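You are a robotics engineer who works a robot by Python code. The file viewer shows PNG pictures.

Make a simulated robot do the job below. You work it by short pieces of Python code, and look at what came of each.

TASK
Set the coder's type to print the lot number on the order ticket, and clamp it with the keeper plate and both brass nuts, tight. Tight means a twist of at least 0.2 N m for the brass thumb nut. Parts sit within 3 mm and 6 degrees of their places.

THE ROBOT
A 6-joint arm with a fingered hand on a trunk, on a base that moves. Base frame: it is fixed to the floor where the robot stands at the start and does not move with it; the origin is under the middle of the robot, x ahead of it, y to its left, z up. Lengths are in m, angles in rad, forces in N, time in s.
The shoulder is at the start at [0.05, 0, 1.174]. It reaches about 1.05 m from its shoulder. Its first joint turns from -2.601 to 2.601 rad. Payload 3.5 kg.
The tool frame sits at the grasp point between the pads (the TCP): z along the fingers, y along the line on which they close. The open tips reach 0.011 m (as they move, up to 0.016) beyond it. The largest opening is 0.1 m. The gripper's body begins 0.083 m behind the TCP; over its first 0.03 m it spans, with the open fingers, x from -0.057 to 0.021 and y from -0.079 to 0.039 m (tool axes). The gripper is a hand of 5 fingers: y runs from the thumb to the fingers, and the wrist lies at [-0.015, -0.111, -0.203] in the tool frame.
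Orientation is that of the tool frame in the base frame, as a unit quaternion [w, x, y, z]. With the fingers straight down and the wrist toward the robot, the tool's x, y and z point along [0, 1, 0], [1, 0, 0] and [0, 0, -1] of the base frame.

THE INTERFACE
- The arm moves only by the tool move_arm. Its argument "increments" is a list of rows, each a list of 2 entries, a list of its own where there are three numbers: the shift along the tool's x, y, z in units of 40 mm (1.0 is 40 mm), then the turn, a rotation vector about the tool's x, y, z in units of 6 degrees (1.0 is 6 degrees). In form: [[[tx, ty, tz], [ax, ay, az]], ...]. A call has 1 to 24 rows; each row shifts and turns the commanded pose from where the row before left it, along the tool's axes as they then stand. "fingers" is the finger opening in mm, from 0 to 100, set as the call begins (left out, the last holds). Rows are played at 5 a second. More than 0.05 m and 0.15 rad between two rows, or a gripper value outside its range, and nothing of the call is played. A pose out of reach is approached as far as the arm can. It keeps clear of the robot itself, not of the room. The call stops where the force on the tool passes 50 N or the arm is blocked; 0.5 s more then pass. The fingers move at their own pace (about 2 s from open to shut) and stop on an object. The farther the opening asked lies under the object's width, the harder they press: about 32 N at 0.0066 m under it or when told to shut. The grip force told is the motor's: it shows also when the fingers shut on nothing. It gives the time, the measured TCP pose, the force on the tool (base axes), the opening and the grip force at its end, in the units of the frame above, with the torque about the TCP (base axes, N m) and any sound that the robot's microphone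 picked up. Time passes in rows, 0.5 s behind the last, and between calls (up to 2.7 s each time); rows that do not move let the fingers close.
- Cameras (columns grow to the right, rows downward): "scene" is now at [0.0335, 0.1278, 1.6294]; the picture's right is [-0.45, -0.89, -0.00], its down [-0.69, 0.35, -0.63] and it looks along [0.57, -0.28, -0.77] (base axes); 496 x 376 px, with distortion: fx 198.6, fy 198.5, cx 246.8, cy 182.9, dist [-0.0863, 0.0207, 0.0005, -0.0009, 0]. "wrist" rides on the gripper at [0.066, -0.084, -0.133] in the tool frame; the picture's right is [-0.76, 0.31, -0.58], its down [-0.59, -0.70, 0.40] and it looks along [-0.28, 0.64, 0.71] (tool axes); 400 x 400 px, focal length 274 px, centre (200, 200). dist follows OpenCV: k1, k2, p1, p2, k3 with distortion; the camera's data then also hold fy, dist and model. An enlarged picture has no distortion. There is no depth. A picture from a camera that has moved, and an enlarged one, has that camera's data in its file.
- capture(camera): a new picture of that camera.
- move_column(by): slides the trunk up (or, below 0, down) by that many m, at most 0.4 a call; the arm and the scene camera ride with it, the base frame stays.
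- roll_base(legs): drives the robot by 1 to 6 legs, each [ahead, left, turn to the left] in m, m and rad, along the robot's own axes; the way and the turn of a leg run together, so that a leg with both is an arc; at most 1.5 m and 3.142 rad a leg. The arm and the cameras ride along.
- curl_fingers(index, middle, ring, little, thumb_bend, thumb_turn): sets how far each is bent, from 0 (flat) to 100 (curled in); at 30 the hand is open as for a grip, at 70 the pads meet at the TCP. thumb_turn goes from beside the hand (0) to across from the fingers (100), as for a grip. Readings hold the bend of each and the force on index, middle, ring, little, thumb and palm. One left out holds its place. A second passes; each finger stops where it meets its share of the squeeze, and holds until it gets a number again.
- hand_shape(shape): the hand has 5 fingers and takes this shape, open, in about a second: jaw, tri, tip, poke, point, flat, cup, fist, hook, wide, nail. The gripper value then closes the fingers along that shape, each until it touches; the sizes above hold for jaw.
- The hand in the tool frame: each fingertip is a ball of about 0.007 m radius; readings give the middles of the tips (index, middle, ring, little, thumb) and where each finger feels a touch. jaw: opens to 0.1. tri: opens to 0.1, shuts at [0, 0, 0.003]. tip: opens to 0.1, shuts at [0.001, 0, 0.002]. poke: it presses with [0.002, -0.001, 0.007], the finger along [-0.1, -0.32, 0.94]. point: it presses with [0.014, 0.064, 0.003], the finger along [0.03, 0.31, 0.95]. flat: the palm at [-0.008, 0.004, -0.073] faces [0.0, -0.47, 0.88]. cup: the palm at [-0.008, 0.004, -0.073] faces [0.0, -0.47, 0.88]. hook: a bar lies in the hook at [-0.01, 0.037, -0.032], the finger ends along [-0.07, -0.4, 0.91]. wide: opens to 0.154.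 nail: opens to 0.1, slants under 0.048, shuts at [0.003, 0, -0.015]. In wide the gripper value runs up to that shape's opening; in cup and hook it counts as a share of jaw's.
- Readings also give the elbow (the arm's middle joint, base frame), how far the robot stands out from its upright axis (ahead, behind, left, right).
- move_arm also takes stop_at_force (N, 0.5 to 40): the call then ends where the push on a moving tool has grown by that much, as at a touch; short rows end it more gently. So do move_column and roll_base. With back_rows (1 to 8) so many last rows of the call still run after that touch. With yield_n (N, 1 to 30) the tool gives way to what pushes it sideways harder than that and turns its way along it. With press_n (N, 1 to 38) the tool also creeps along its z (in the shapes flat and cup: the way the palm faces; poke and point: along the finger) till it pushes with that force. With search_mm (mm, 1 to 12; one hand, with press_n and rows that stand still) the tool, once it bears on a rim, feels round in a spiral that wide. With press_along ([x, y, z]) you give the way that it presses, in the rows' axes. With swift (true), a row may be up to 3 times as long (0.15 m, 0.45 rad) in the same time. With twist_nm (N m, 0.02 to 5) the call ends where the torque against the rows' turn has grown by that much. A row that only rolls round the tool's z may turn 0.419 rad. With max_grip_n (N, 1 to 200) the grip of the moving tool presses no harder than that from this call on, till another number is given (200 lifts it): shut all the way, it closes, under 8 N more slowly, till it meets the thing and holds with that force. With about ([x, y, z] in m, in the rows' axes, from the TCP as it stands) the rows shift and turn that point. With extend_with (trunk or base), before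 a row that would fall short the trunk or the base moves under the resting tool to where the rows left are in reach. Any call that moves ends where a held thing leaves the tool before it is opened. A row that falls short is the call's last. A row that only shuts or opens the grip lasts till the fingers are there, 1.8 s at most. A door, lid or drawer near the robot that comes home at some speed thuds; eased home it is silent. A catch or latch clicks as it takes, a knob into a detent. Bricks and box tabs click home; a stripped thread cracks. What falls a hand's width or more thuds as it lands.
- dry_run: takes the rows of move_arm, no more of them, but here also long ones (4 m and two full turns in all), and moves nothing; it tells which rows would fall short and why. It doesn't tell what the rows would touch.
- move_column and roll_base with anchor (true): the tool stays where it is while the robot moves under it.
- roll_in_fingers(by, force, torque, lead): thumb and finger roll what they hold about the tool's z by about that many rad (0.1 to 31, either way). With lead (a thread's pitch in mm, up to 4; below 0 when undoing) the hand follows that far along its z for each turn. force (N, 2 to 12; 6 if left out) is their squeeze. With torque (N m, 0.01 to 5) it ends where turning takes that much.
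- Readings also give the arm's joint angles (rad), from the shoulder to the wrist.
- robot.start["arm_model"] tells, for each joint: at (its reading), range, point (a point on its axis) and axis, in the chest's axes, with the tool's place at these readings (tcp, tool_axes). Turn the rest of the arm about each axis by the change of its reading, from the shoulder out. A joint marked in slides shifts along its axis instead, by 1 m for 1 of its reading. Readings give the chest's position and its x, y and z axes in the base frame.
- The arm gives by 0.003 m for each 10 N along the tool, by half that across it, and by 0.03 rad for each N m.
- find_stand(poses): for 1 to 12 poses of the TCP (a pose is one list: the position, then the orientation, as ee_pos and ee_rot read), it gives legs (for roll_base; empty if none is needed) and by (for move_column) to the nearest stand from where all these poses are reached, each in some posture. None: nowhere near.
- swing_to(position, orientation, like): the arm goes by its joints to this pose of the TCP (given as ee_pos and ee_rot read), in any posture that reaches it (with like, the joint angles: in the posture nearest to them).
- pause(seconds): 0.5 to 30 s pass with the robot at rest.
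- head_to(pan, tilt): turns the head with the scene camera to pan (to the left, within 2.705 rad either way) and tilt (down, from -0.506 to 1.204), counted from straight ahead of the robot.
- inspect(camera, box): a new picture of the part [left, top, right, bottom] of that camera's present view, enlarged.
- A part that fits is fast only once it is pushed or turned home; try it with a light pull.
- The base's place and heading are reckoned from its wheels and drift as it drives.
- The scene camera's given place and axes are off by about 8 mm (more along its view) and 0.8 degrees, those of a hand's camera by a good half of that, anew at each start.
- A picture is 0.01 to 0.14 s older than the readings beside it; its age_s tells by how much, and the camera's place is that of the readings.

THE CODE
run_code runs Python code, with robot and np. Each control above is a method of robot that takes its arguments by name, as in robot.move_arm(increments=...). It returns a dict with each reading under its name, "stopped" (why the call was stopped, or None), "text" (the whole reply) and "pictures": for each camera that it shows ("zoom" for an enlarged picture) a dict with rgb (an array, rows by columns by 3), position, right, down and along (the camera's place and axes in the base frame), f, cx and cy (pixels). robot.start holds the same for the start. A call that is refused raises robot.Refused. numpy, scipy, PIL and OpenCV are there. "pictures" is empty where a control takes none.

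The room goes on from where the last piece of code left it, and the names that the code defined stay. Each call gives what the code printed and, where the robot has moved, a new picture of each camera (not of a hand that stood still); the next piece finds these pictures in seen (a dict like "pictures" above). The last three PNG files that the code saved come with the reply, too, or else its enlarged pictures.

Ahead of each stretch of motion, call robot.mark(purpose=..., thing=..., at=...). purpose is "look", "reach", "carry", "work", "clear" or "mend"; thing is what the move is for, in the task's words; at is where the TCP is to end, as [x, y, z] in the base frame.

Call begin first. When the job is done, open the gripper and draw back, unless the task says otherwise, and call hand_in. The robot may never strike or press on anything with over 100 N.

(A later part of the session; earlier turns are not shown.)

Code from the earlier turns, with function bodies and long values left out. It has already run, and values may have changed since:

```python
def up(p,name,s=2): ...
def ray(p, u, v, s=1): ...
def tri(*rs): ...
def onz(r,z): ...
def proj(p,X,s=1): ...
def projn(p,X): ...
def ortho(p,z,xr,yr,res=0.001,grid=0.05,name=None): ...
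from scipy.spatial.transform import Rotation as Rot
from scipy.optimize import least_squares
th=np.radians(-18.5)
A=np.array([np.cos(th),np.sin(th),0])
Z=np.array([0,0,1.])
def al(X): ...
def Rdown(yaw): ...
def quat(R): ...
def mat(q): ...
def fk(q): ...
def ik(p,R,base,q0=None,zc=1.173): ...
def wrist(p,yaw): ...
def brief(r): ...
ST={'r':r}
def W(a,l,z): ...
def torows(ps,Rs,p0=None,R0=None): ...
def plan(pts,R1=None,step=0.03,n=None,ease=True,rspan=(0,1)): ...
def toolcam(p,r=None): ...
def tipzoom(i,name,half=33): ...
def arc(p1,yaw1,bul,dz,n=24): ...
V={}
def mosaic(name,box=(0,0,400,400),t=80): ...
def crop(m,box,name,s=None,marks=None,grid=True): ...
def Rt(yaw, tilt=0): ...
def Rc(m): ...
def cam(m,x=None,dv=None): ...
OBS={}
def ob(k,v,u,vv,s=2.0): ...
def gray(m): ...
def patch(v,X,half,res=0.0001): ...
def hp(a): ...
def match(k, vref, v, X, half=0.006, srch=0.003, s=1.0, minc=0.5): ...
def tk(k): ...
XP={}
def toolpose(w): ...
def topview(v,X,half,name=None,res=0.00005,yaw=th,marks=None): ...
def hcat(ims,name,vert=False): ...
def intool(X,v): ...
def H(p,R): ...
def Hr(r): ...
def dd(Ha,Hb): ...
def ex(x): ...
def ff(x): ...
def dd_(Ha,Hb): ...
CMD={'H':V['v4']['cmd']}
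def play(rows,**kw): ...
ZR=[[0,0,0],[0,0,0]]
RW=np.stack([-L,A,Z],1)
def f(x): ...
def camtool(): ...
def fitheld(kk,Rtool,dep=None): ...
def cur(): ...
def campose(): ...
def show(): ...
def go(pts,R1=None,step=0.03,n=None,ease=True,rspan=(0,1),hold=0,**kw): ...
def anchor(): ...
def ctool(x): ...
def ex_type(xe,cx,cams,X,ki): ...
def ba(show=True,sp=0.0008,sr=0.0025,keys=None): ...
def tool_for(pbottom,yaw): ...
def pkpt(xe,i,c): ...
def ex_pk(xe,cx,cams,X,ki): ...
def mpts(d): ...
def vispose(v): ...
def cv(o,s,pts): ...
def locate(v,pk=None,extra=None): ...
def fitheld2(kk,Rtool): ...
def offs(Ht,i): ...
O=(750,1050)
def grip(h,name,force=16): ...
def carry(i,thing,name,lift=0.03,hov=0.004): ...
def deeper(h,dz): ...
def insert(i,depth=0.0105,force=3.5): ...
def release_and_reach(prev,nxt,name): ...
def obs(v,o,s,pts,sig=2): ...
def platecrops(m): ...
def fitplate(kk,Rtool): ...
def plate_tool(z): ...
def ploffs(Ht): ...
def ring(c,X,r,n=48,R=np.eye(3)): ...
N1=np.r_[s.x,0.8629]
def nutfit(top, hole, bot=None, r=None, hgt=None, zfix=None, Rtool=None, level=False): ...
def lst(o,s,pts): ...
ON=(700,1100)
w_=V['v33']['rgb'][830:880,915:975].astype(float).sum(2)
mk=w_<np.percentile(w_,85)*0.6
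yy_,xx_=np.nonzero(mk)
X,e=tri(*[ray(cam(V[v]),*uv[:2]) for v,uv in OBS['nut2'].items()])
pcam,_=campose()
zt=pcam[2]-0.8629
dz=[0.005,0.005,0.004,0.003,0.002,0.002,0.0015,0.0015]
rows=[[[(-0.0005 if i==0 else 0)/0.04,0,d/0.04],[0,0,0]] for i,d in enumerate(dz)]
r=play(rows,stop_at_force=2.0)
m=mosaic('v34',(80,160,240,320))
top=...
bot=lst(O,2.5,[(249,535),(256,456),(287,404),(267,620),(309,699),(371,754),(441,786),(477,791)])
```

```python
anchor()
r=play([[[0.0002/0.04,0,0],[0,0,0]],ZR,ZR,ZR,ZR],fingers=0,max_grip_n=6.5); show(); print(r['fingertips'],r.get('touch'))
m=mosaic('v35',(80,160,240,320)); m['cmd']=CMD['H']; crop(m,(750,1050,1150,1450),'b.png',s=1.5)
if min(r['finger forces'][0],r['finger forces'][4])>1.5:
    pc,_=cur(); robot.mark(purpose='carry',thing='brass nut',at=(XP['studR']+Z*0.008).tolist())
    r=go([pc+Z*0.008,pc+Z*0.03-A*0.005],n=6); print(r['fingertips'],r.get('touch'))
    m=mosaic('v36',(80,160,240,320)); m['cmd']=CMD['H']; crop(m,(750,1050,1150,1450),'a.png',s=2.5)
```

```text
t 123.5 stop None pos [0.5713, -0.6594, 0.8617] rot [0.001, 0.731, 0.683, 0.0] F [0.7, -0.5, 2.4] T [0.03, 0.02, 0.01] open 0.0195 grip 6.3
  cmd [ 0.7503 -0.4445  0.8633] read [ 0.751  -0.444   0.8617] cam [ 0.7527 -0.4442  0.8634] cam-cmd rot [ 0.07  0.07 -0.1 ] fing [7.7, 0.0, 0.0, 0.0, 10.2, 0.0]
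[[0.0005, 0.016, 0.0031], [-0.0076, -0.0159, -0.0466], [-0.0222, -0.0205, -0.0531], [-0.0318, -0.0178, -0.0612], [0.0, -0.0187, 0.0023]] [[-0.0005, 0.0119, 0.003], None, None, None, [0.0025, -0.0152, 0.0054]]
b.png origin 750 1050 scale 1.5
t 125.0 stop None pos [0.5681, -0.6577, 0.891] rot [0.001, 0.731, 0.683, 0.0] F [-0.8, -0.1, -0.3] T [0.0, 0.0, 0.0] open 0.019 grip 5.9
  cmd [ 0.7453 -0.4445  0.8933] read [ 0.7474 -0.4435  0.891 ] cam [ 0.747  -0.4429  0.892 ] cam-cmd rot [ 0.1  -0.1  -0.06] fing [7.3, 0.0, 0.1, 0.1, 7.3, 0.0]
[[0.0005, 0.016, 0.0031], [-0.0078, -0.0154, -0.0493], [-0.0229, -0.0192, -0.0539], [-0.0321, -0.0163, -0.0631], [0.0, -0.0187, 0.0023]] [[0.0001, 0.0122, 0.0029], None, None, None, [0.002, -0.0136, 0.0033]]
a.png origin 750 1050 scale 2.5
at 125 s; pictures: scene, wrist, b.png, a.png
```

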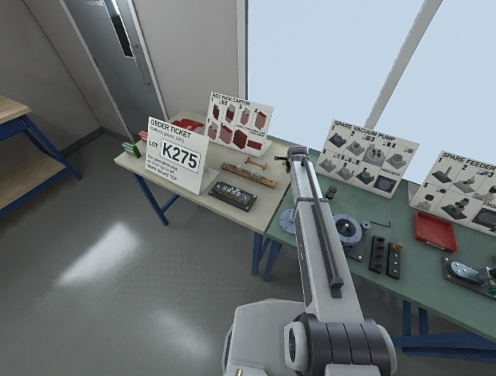

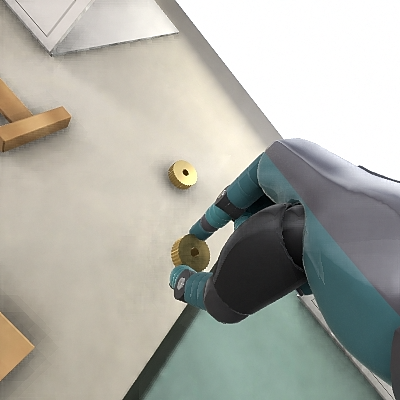

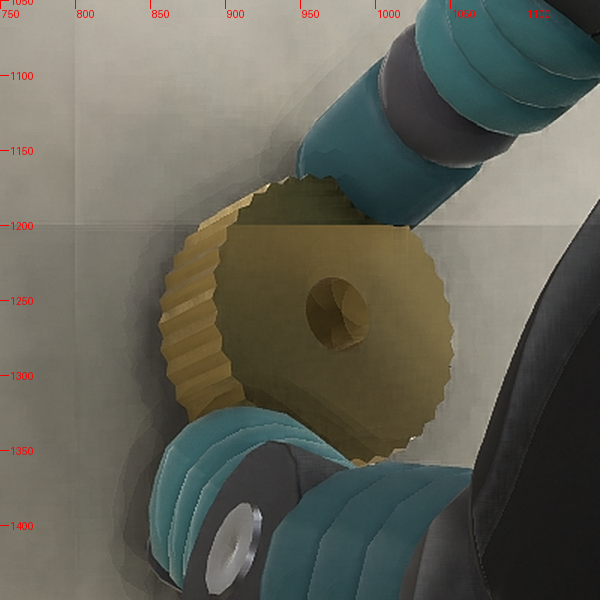

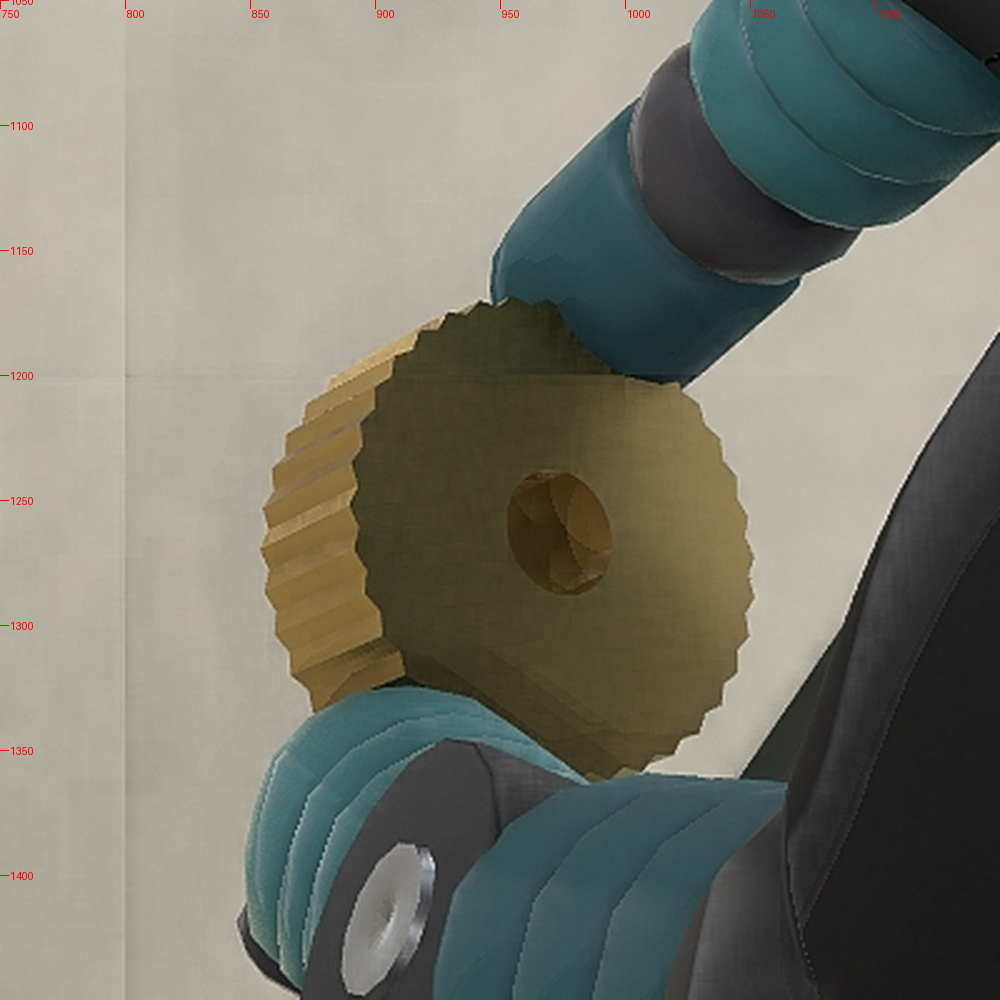

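```python
top=lst(O,2.5,[(514,296),(445,314),(397,357),(363,424),(353,499),(363,585),(400,659),(699,401),(738,476),(755,556),(750,635),(722,704),(673,758),(638,774)])
bot=lst(O,2.5,[(260,547),(272,466),(305,403),(275,633),(313,712)])
HN=nutfit(top,lst(O,2.5,[(560,532)])[0],bot,r=0.013,hgt=0.009)
def nut_tool(stud,gap,R):  # nut's underside centre gap above the stud's top
    return stud+Z*gap-R@(HN['p']-HN['R'][:,2]*0.009)
anchor(); Rn=Rdown(th+np.radians(12)); p=nut_tool(XP['studR'],0.004,Rn); pc,_=cur(); u=np.r_[(p-pc)[:2],0]; u/=np.linalg.norm(u)
r=go([pc+Z*0.025+u*0.04,p+Z*0.018-u*0.10,p+Z*0.012-u*0.02,p],Rn,step=0.022); print(r['fingertips'],r.get('touch'))
m=mosaic('v37',(0,80,320,400)); m['cmd']=CMD['H']; crop(m,(750,1050,1150,1450),'a.png',s=2.5); crop(m,(0,400,1300,1700),'b.png',s=0.8)
```

```text
nut top in tool [-0.46 -1.36  0.39] tilt right/away [0.18 0.95] r,h [13.  9.] rms 0.34 sd [0.25 0.33 0.54 0.58 0.67]
t 129.1 stop None pos [0.3388, -0.4567, 0.9145] rot [-0.001, 0.747, 0.665, 0.0] F [-0.1, 0.1, -0.1] T [0.01, 0.02, 0.01] open 0.0187 grip 6.8
  cmd [ 0.4678 -0.3243  0.9144] read [ 0.4662 -0.3256  0.9145] cam [ 0.4666 -0.3264  0.9148] cam-cmd rot [ 0.03  0.12 -0.17] fing [7.2, 0.0, 0.1, 0.0, 7.2, 0.1]
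[[0.0005, 0.016, 0.0031], [-0.0078, -0.0154, -0.0493], [-0.0229, -0.0192, -0.0539], [-0.0321, -0.0163, -0.0631], [0.0, -0.0187, 0.0023]] [[0.0002, 0.0117, 0.0031], None, None, None, [0.0005, -0.0139, 0.003]]
a.png origin 750 1050 scale 2.5
b.png origin 0 400 scale 0.8
at 129 s; pictures: scene, wrist, a.png, b.png
```

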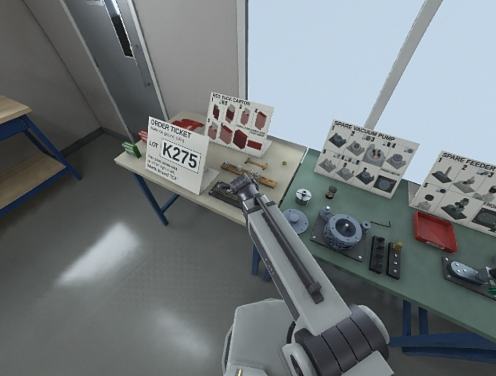

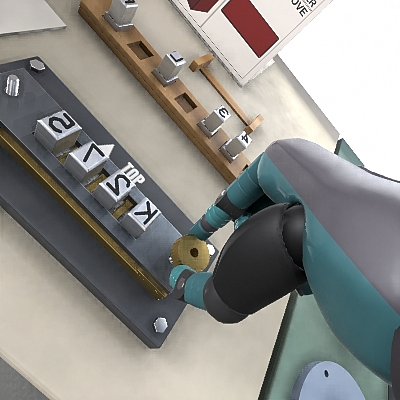

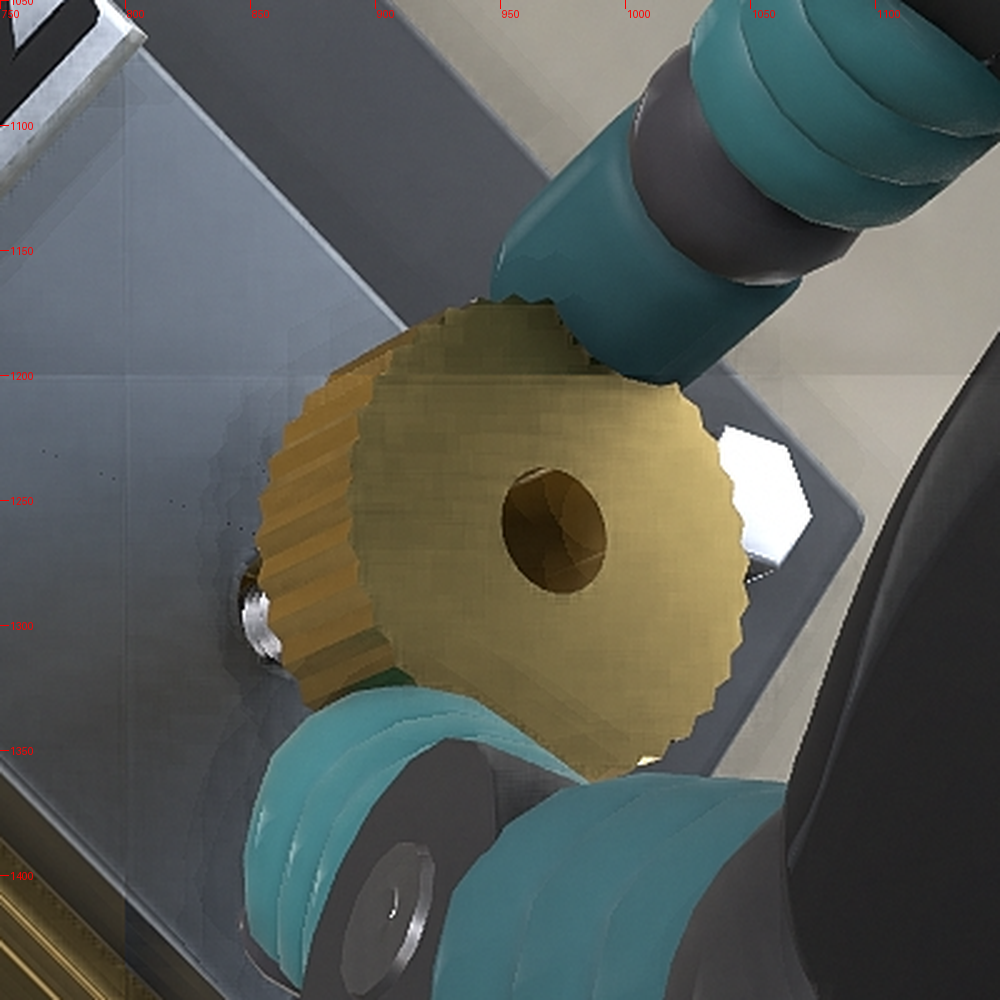

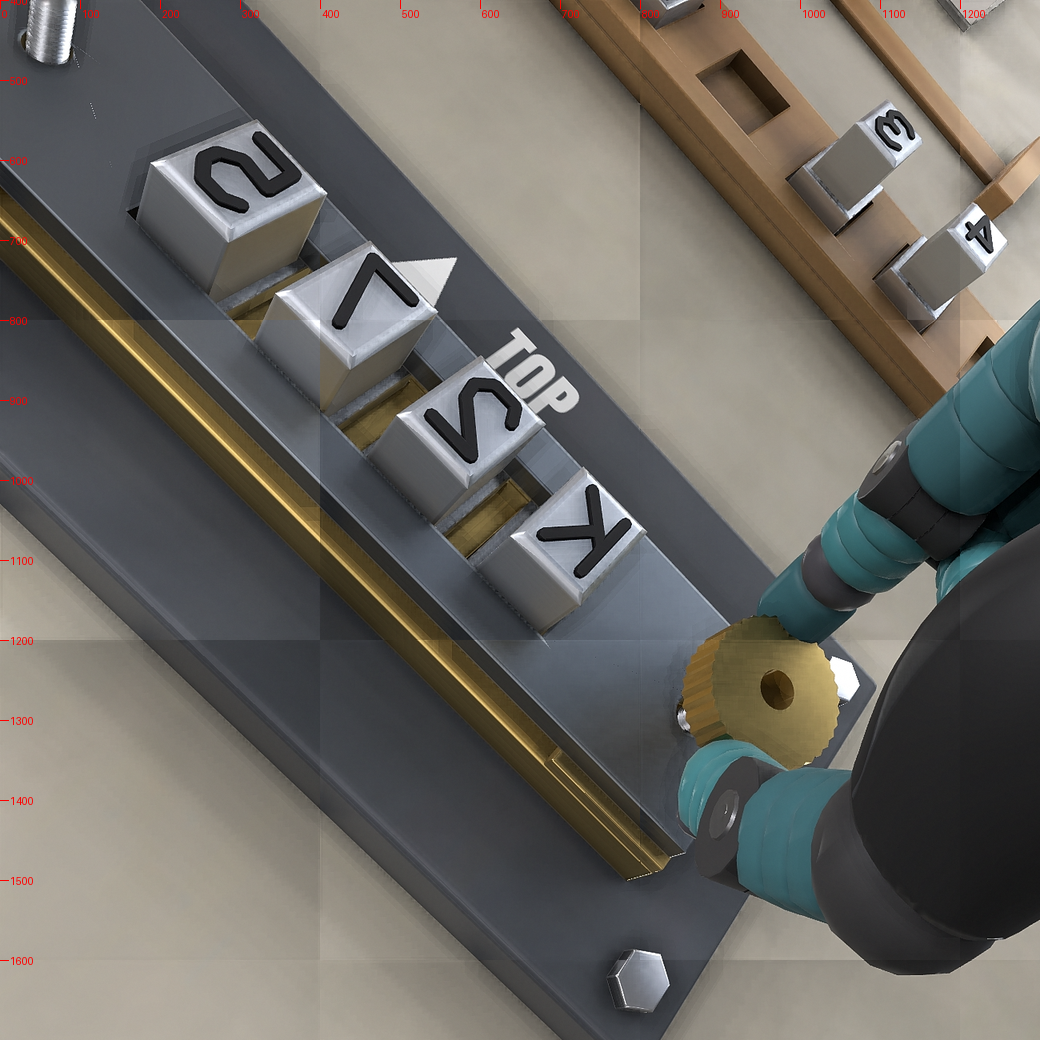

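```python
for v,uv in (('v31',(532,743)),('v30',(354,718)),('v29',(368,714)),('v28',(305,709))): obs(v,(1050,1400),1.6,{'bFR':uv})
Xs=np.array([onz(ray(cam(V[v]),*uv[:2]),XP['bBL'][2]) for v,uv in OBS['bFR'].items()]); XP['bFR']=Xs.mean(0); print(al(XP['bFR']),Xs.std(0))
cm=V['v37']['cmd']; m=mosaic('v37',(0,0,320,400)); m['cmd']=cm
print(match('TOP','v7','v37',XP['TOP'],half=.007,srch=0.004),match('4','v6','v37',XP['4'],half=.005,srch=0.004,s=2),match('L','v7','v37',XP['L'],half=.005,srch=0.004,s=2))
crop(m,(700,1380,950,1700),'a.png',s=3); crop(m,(0,230,620,760),'b.png',s=1.6)
```

```text
[ 0.432  -0.3502  0.8708] [0.0001 0.     0.    ]
(array([-0.0001, -0.0008,  0.    ]), np.float32(0.8707373)) (array([-0.0012, -0.0006,  0.    ]), np.float32(0.74633116)) (array([ 0.0009, -0.0013,  0.    ]), np.float32(0.9551526))
a.png origin 700 1380 scale 3
b.png origin 0 230 scale 1.6
at 129 s; pictures: a.png, b.png
```

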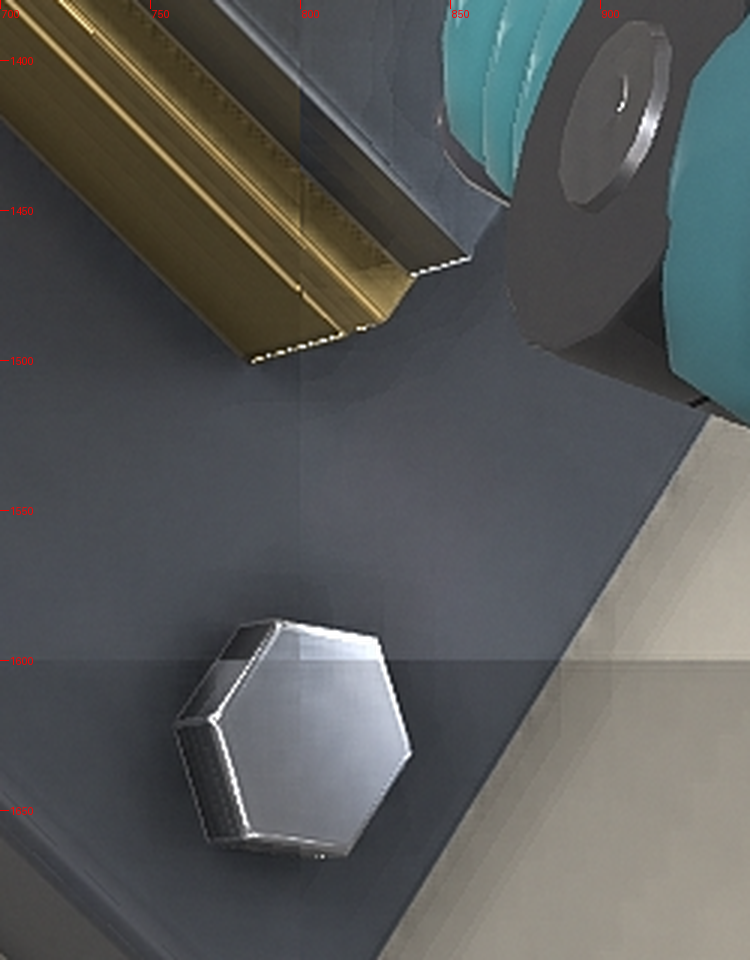

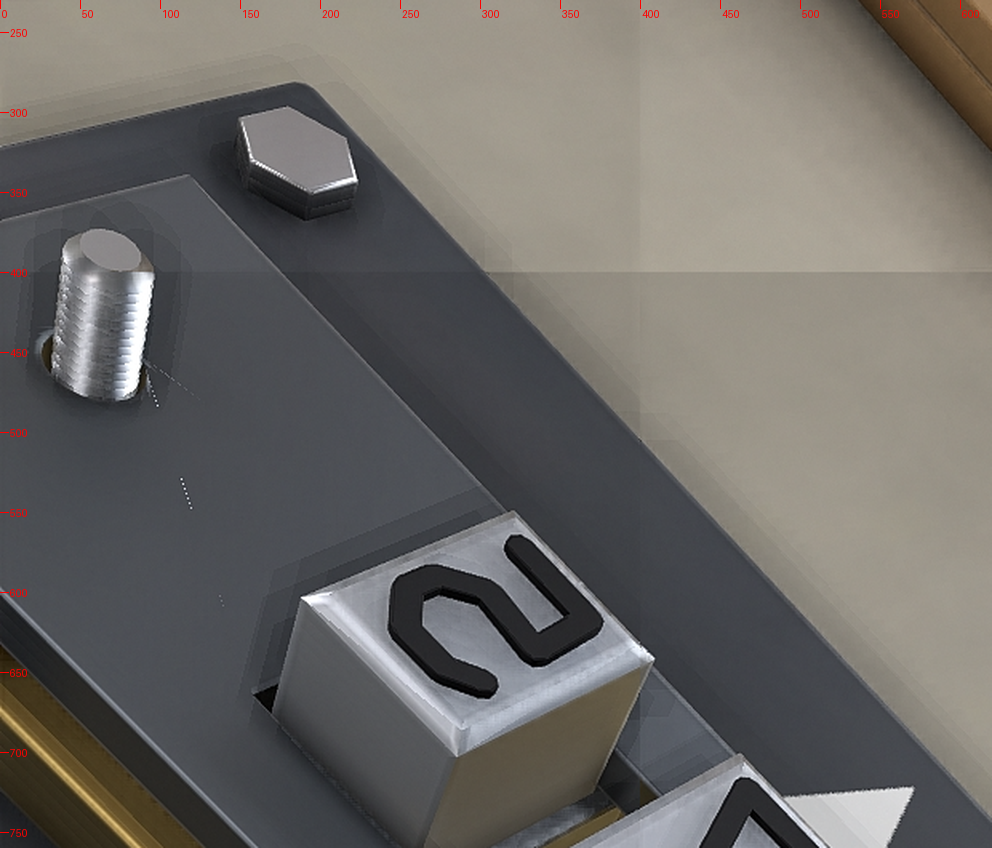

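```python
obs('v37',(700,1380),3,{'padRFR':(384,321),'bFR':(312,738)},1.5); obs('v37',(0,230),1.6,{'studL':(110,250),'bBL':(299,150),'triA':(915,786)},1.5)
locate('v37'); Hv=vispose('v37')
top=lst(O,2.5,[(514,293),(442,310),(391,353),(357,420),(348,497),(358,583),(395,657),(694,400),(733,476),(750,556),(745,635),(717,704),(668,757),(634,772)])
bot=lst(O,2.5,[(256,545),(269,463),(302,402),(271,631),(307,710)])
HN=nutfit(top,lst(O,2.5,[(554,530)])[0],bot,r=0.013,hgt=0.009,Rtool=Hv[:3,:3])
def noffs(Ht,stud): 
    X=Ht[:3,3]+Ht[:3,:3]@(HN['p']-HN['R'][:,2]*0.009); print('nut underside - stud top (a,l,z) mm',(al(X-stud)*1000).round(2))
noffs(Hv,XP['studR'])
```

```text
locate v37 n 8 dv [0.17 0.58 0.17 0.71 0.28 1.09] rms 0.52 vis-cmd [-1.27 -1.24  0.47  0.07  0.15 -0.11]
nut top in tool [-0.17 -1.38  0.47] tilt right/away [-0.48  0.6 ] r,h [13.  9.] rms 0.36 sd [0.25 0.33 0.54 0.6  0.65]
nut underside - stud top (a,l,z) mm [-1.44 -1.03  4.38]
at 129 s; pictures: none, as the robot has not moved
```

```python
CMD['H']=Hv; Rn=Rdown(th+np.radians(12)); p=nut_tool(XP['studR'],0,Rn)
zs=[0.0035,0.003,0.0015,0.0,-0.001,-0.002,-0.003,-0.004,-0.005]
r=play(torows([p+Z*z for z in zs],[Rn]*len(zs)),stop_at_force=2.5); show(); print('level z',p[2],r['fingertips'],r.get('touch'))
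m=mosaic('v38',(0,0,320,400)); m['cmd']=CMD['H']; crop(m,(750,1050,1150,1450),'a.png',s=2.5)
def autoloc(v,ref,keys):
    for k,hf in keys: 
        d=match(k,ref,v,XP[k],half=hf,srch=0.004,s=1.5)
        if d[0] is None: print('no match',k,d[1])
    locate(v); return vispose(v)
KR=[('TOP',.007),('4',.005),('L',.005),('bFR',.006),('bBL',.006),('studL',.0025)]
Hv=autoloc('v38','v37',KR); noffs(Hv,XP['studR'])
```

```text
t 131.4 stop None pos [0.3407, -0.4564, 0.9037] rot [0.002, 0.744, 0.668, -0.003] F [-1.8, 0.8, -0.8] T [0.01, -0.01, -0.02] open 0.0226 grip 6.9
  cmd [ 0.468  -0.3245  0.9055] read [ 0.4679 -0.3247  0.9037] cam [ 0.4682 -0.3241  0.9051] cam-cmd rot [-0.33 -0.2   0.29] fing [5.3, 0.1, 0.0, 0.0, 7.2, 0.0]
level z 0.9104837843482151 [[0.0005, 0.016, 0.0031], [-0.0078, -0.0154, -0.0493], [-0.0229, -0.0192, -0.0539], [-0.0321, -0.0163, -0.0631], [0.0016, -0.0183, 0.0025]] [[0.0001, 0.0125, 0.0025], None, None, None, [0.0025, -0.0141, 0.0037]]
a.png origin 750 1050 scale 2.5
locate v38 n 6 dv [ 0.03  0.06  0.38 -1.78  1.47  1.85] rms 0.75 vis-cmd [ 0.18  0.41  0.02 -0.46 -0.15  0.4 ]
nut underside - stud top (a,l,z) mm [ 0.21  0.33 -4.98]
at 131 s; pictures: scene, wrist, a.png
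```

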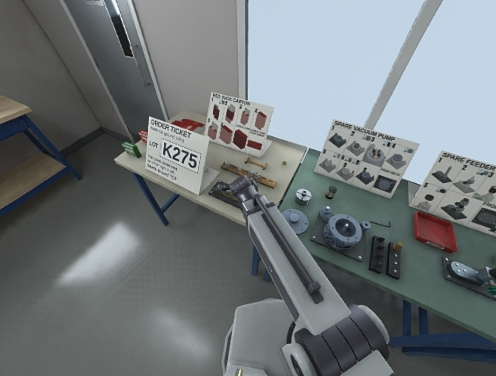

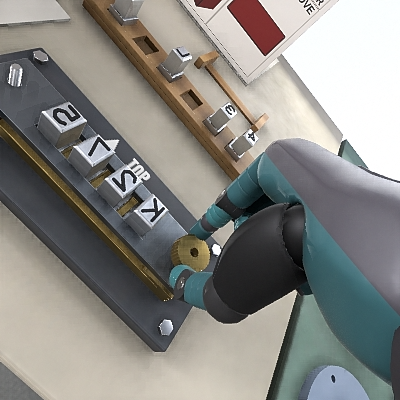

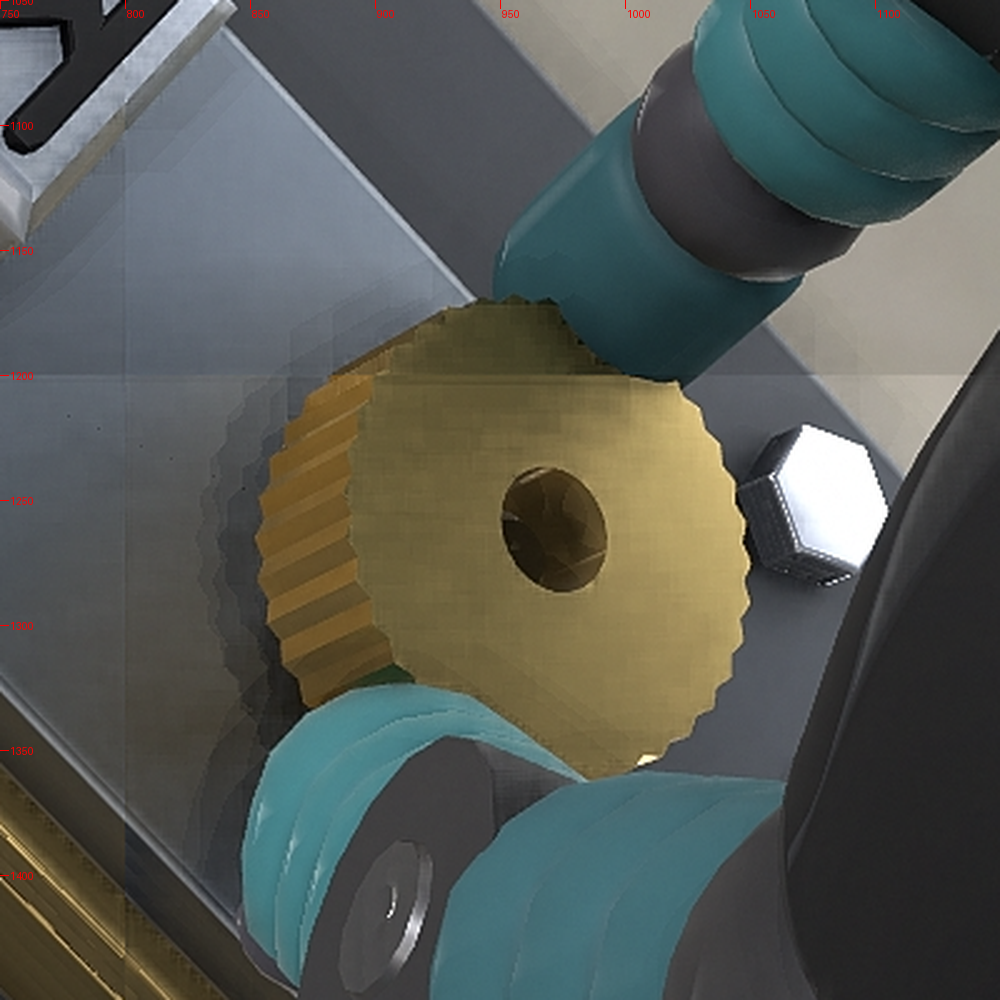

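```python
CMD['H']=Hv; pc,Rc_=cur()
zs=[0.0007,0.0015,0.0025,0.0035,0.0045,0.0055,0.0065]
r=play(torows([pc-Z*z-A*0.0005 for z in zs],[Rc_]*len(zs)),stop_at_force=2.5); show(); print(r['text'].split('\n')[0:3],r['fingertips'],r.get('touch'))
m=mosaic('v39',(0,0,320,400)); m['cmd']=CMD['H']; crop(m,(750,1050,1150,1450),'a.png',s=2.5)
Hv=autoloc('v39','v37',KR); noffs(Hv,XP['studR'])
```

```text
t 133.0 stop stopped in row 6: the force on the tool changed by as much as was asked; the commanded pose now lies on the row's line, as far along as the tool got pos [0.3406, -0.4567, 0.9017] rot [0.003, 0.744, 0.668, -0.002] F [-1.7, -0.3, 1.6] T [-0.01, -0.02, 0.0] open 0.0235 grip 6.1
  cmd [ 0.4677 -0.3241  0.899 ] read [ 0.4679 -0.325   0.9017] cam [ 0.4677 -0.3256  0.9022] cam-cmd rot [ 0.03 -0.07 -0.13] fing [5.9, 0.0, 0.0, 0.0, 6.9, 0.1]
['time_s: 133.0', 'ee_pos: [0.3406, -0.4567, 0.9017]', 'ee_rot: [0.003, 0.744, 0.668, -0.002]'] [[0.001, 0.0174, 0.0043], [-0.0078, -0.0154, -0.0493], [-0.0228, -0.0201, -0.0559], [-0.0321, -0.0163, -0.0631], [0.0016, -0.0183, 0.0025]] [[-0.0002, 0.0111, 0.0048], None, None, None, [0.0018, -0.0132, 0.0037]]
a.png origin 750 1050 scale 2.5
locate v39 n 6 dv [-0.18  0.84  0.8   0.18  0.92  2.08] rms 0.78 vis-cmd [-0.45 -0.51  3.93  0.02 -0.02 -0.01]
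nut underside - stud top (a,l,z) mm [-0.74 -0.18 -7.56]
at 133 s; pictures: scene, wrist, a.png
```

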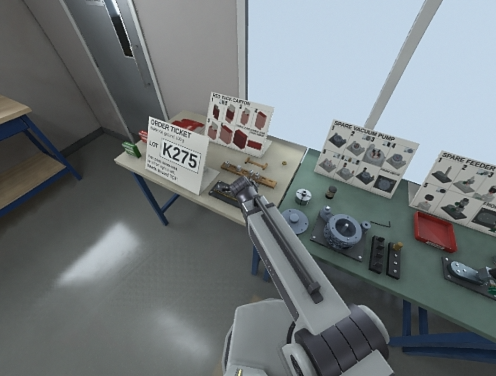

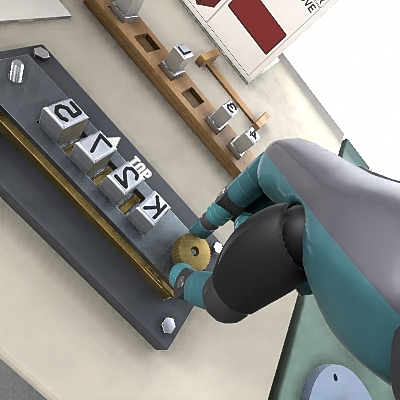

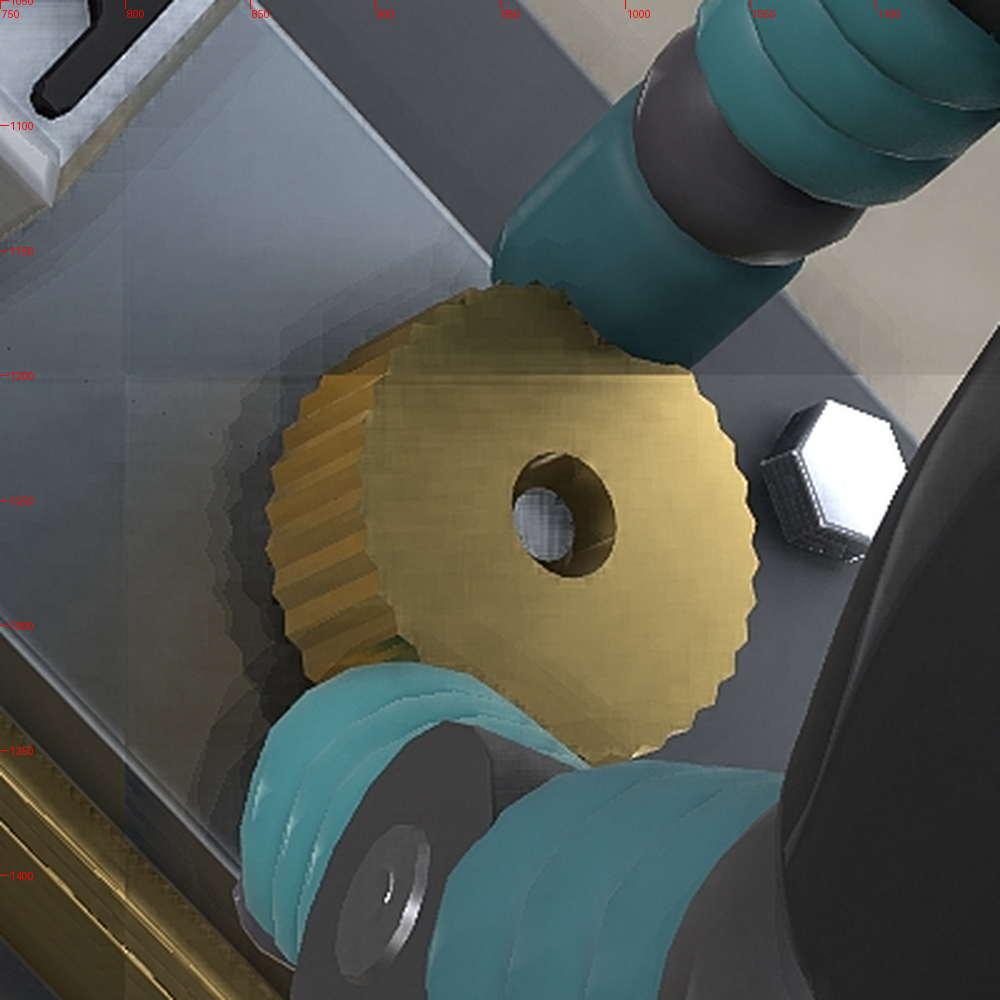

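```python
robot.mark(purpose='work',thing='brass nut',at=(cur()[0]*[1,1,0]+Z*0.8965).tolist())
r=robot.roll_in_fingers(by=12.6,force=6,torque=0.12,lead=1.0); ST['r']=r; print(r['text'])
anchor()
m=mosaic('v40',(0,0,320,400)); m['cmd']=CMD['H']; crop(m,(750,1050,1150,1450),'a.png',s=2.5)
Hv=autoloc('v40','v37',KR); print(al(Hv[:3,3]))
```

```text
time_s: 169.0
ee_pos: [0.3391, -0.4569, 0.8988]
ee_rot: [0.003, 0.744, 0.668, -0.002]
ft_force: [0.8, 0.6, 1.3]
wrist_torque: [-0.04, 0.03, 0.0]
opening: 0.0305
gripper_force: 0.0
shape: tip
bend: [60.0, 95.0, 96.0, 99.0, 61.0, 100.0]
finger forces: [0.0, 0.0, 0.1, 0.1, 0.0, 0.1]
fingertips: [[0.0081, 0.0202, 0.0038], [-0.0078, -0.0141, -0.0382], [-0.0229, -0.0175, -0.0445], [-0.0324, -0.0173, -0.0552], [-0.0071, -0.0216, 0.0032]]
joint angles: [-0.543, 1.431, 0.0, 0.028, -0.471, -0.949, 0.834]
elbow: [0.1454, -0.5101, 1.1154]
trunk travel left (down, up): [-0.669, 0.041]
robot x, y, heading: [-0.2518, -0.7205, 0.005]
stands out: [0.634, 0.326, 0.36, 0.31]
chest position: [-0.2541, -0.7193, 1.1731]
chest axes: [[1.0, 0.0036, 0.0009], [-0.0036, 1.0, -0.0012], [-0.0009, 0.0012, 1.0]]
head pan, tilt: [0.148, 0.848]
fingers rolled: 12.584
strokes: 18
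a.png origin 750 1050 scale 2.5
locate v40 n 6 dv [-0.01 -0.32 -0.36 -1.57  1.38  0.4 ] rms 0.78 vis-cmd [ 0.38  0.3   0.85 -0.13  0.06  0.03]
[ 0.4673 -0.3245  0.9008]
at 169 s; pictures: scene, wrist, a.png
```

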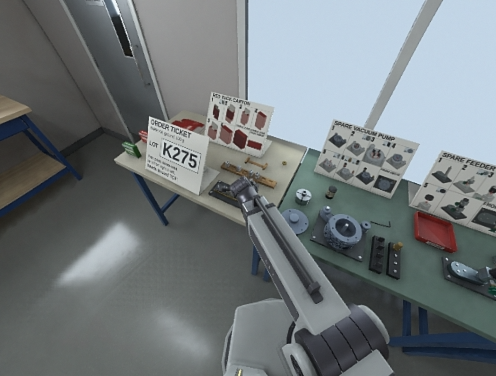

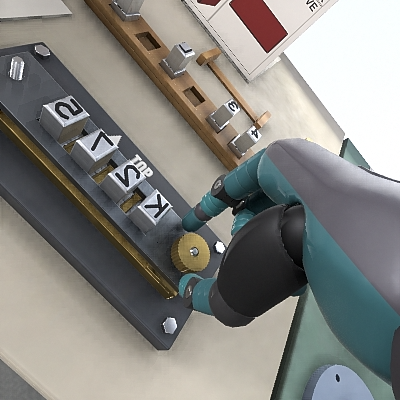

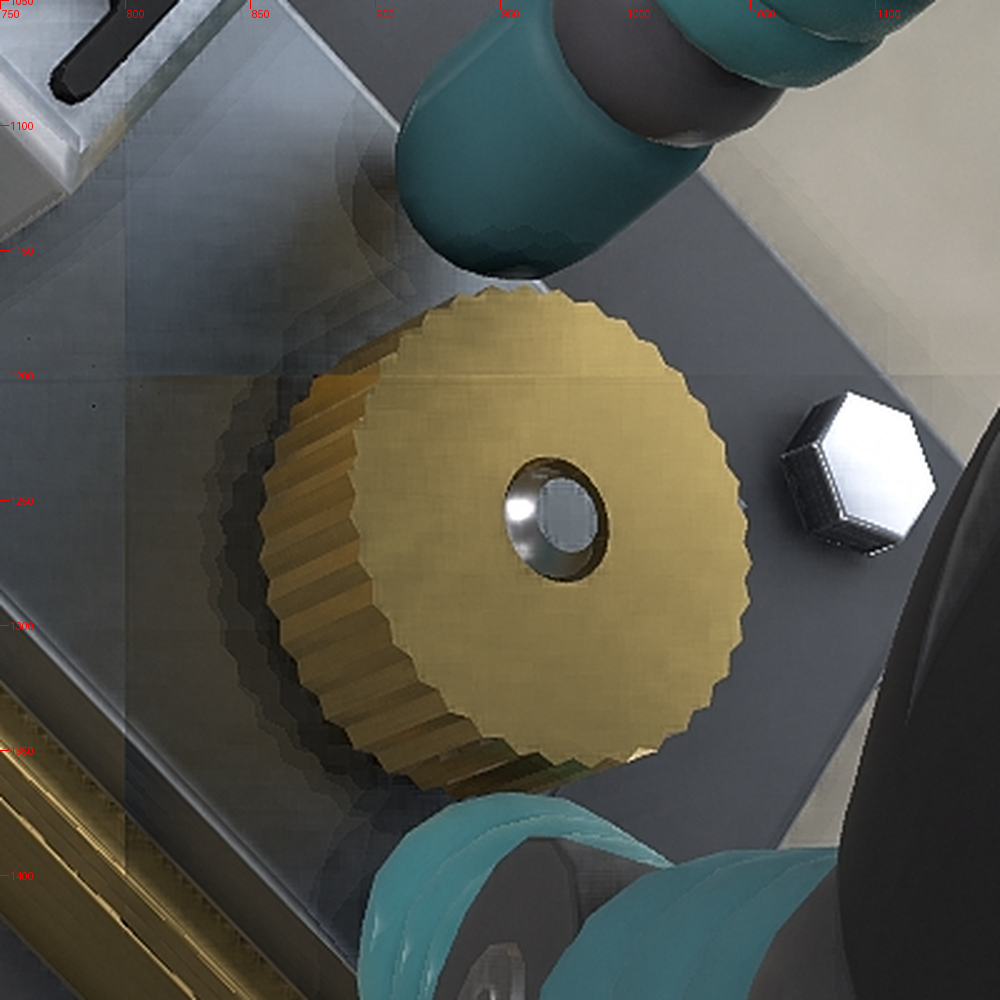

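```python
r=robot.roll_in_fingers(by=21,force=6,torque=0.3,lead=1.3); ST['r']=r; print(r['text'])
anchor()
m=mosaic('v41',(0,0,320,400)); m['cmd']=CMD['H']; crop(m,(750,1050,1150,1450),'a.png',s=2.5)
Hv=autoloc('v41','v37',KR); print(al(Hv[:3,3]))
```

```text
time_s: 214.7
ee_pos: [0.3212, -0.4509, 0.898]
ee_rot: [-0.006, 0.975, -0.22, 0.005]
ft_force: [-4.6, -0.4, -0.4]
mean force: [-2.99, 0.44, 0.0]
wrist_torque: [-0.05, -0.01, -0.06]
opening: 0.0001
gripper_force: 9.3
shape: tip
bend: [71.0, 100.0, 100.0, 100.0, 71.0, 100.0]
finger forces: [0.0, 0.0, 0.0, 0.0, 0.0, 0.0]
fingertips: [[0.0016, 0.0047, 0.0015], [-0.0081, -0.0152, -0.0479], [-0.023, -0.0199, -0.0552], [-0.0325, -0.0174, -0.0626], [-0.0005, -0.0045, 0.0012]]
joint angles: [-0.588, 1.466, 0.0, 0.194, -0.34, -2.004, 2.55]
elbow: [0.27, -0.4001, 1.112]
trunk travel left (down, up): [-0.669, 0.041]
robot x, y, heading: [-0.2518, -0.7205, 0.005]
stands out: [0.697, 0.326, 0.435, 0.31]
chest position: [-0.2541, -0.7191, 1.1731]
chest axes: [[1.0, 0.0036, 0.001], [-0.0036, 1.0, -0.0014], [-0.001, 0.0014, 1.0]]
head pan, tilt: [0.148, 0.848]
fingers rolled: 7.871
strokes: 12
stopped: the grip shut on nothing
a.png origin 750 1050 scale 2.5
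no match 4 0.0
no match L 0.0
no match bFR 0.17874229
no match bBL 0.0
no match studL 0.0
locate v41 n 1 dv [-0.78  0.32  0.07  0.79  1.84 -0.14] rms 0.13 vis-cmd [-0.45  0.26  0.71  0.03  0.14 -0.12]
[ 0.4479 -0.3253  0.8992]
at 215 s; pictures: scene, wrist, a.png
```

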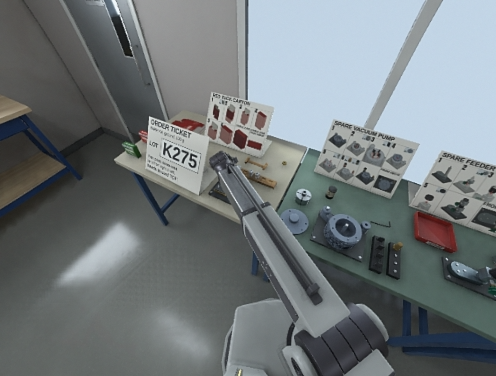

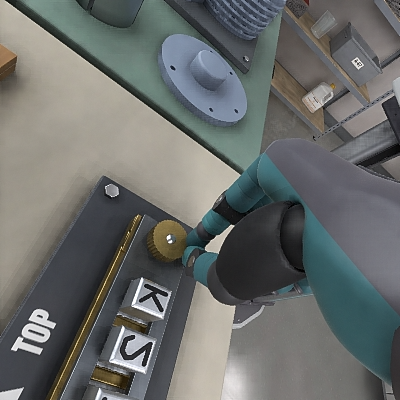

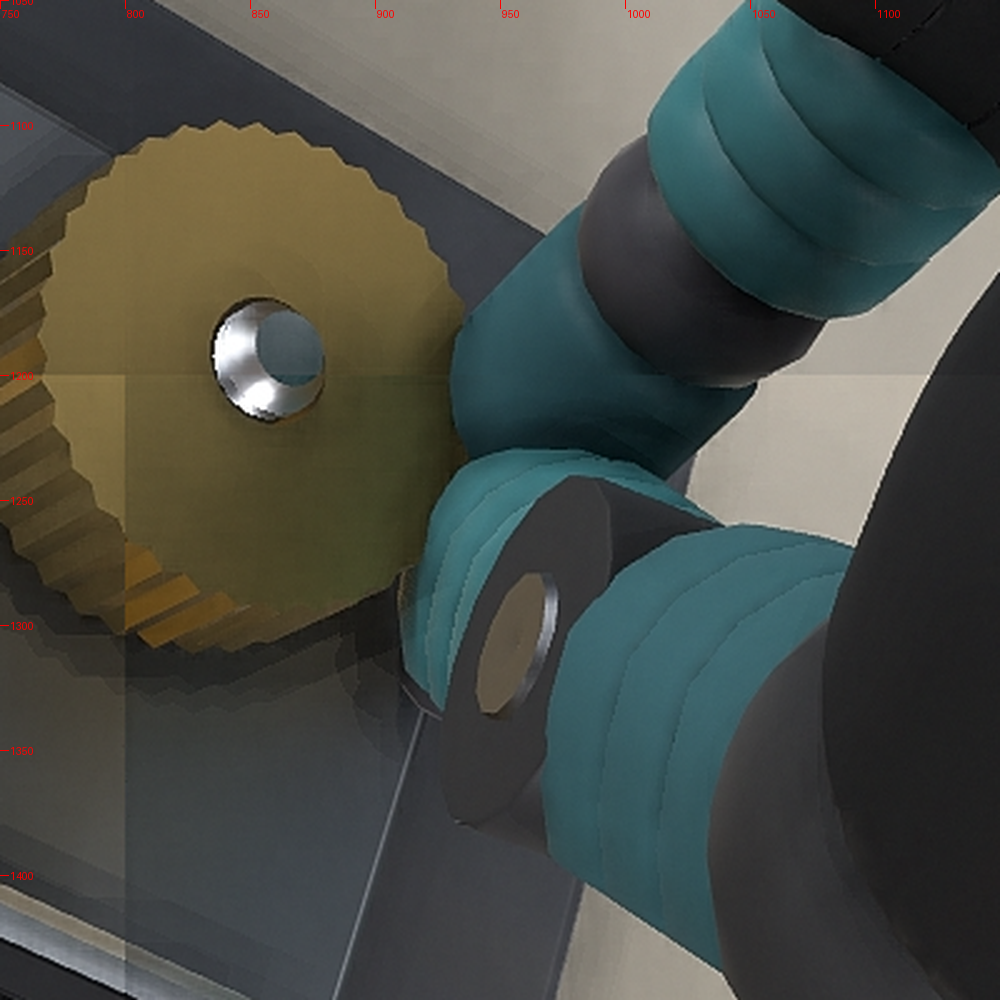

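```python
d=robot.dry_run(increments=[ZR]); print(d['text'])
p_,R_=campose(); print(p_, [ (p_+R_@np.array(t)).round(3) for t in r['fingertips']], np.degrees(np.arctan2(R_[1,1],R_[0,1])-th))
yy=robot.inspect(camera='scene',box=[205,165,267,212])['pictures']['zoom']; up(yy,'b.png')
crop(V['v41'],(450,850,1150,1750),'a.png',s=1.1)
```

```text
every row is in reach
fingertips at the last pose, as now bent (base frame): [[0.322, -0.455, 0.897], [0.321, -0.434, 0.947], [0.309, -0.423, 0.954], [0.3, -0.422, 0.962], [0.323, -0.446, 0.898]]
[ 0.3226 -0.451   0.899 ] [array([ 0.322, -0.456,  0.897]), array([ 0.321, -0.434,  0.947]), array([ 0.31 , -0.424,  0.954]), array([ 0.3  , -0.422,  0.962]), array([ 0.324, -0.447,  0.898])] -97.14816274383001
a.png origin 450 850 scale 1.1
at 215 s; pictures: scene, wrist, b.png, a.png
```

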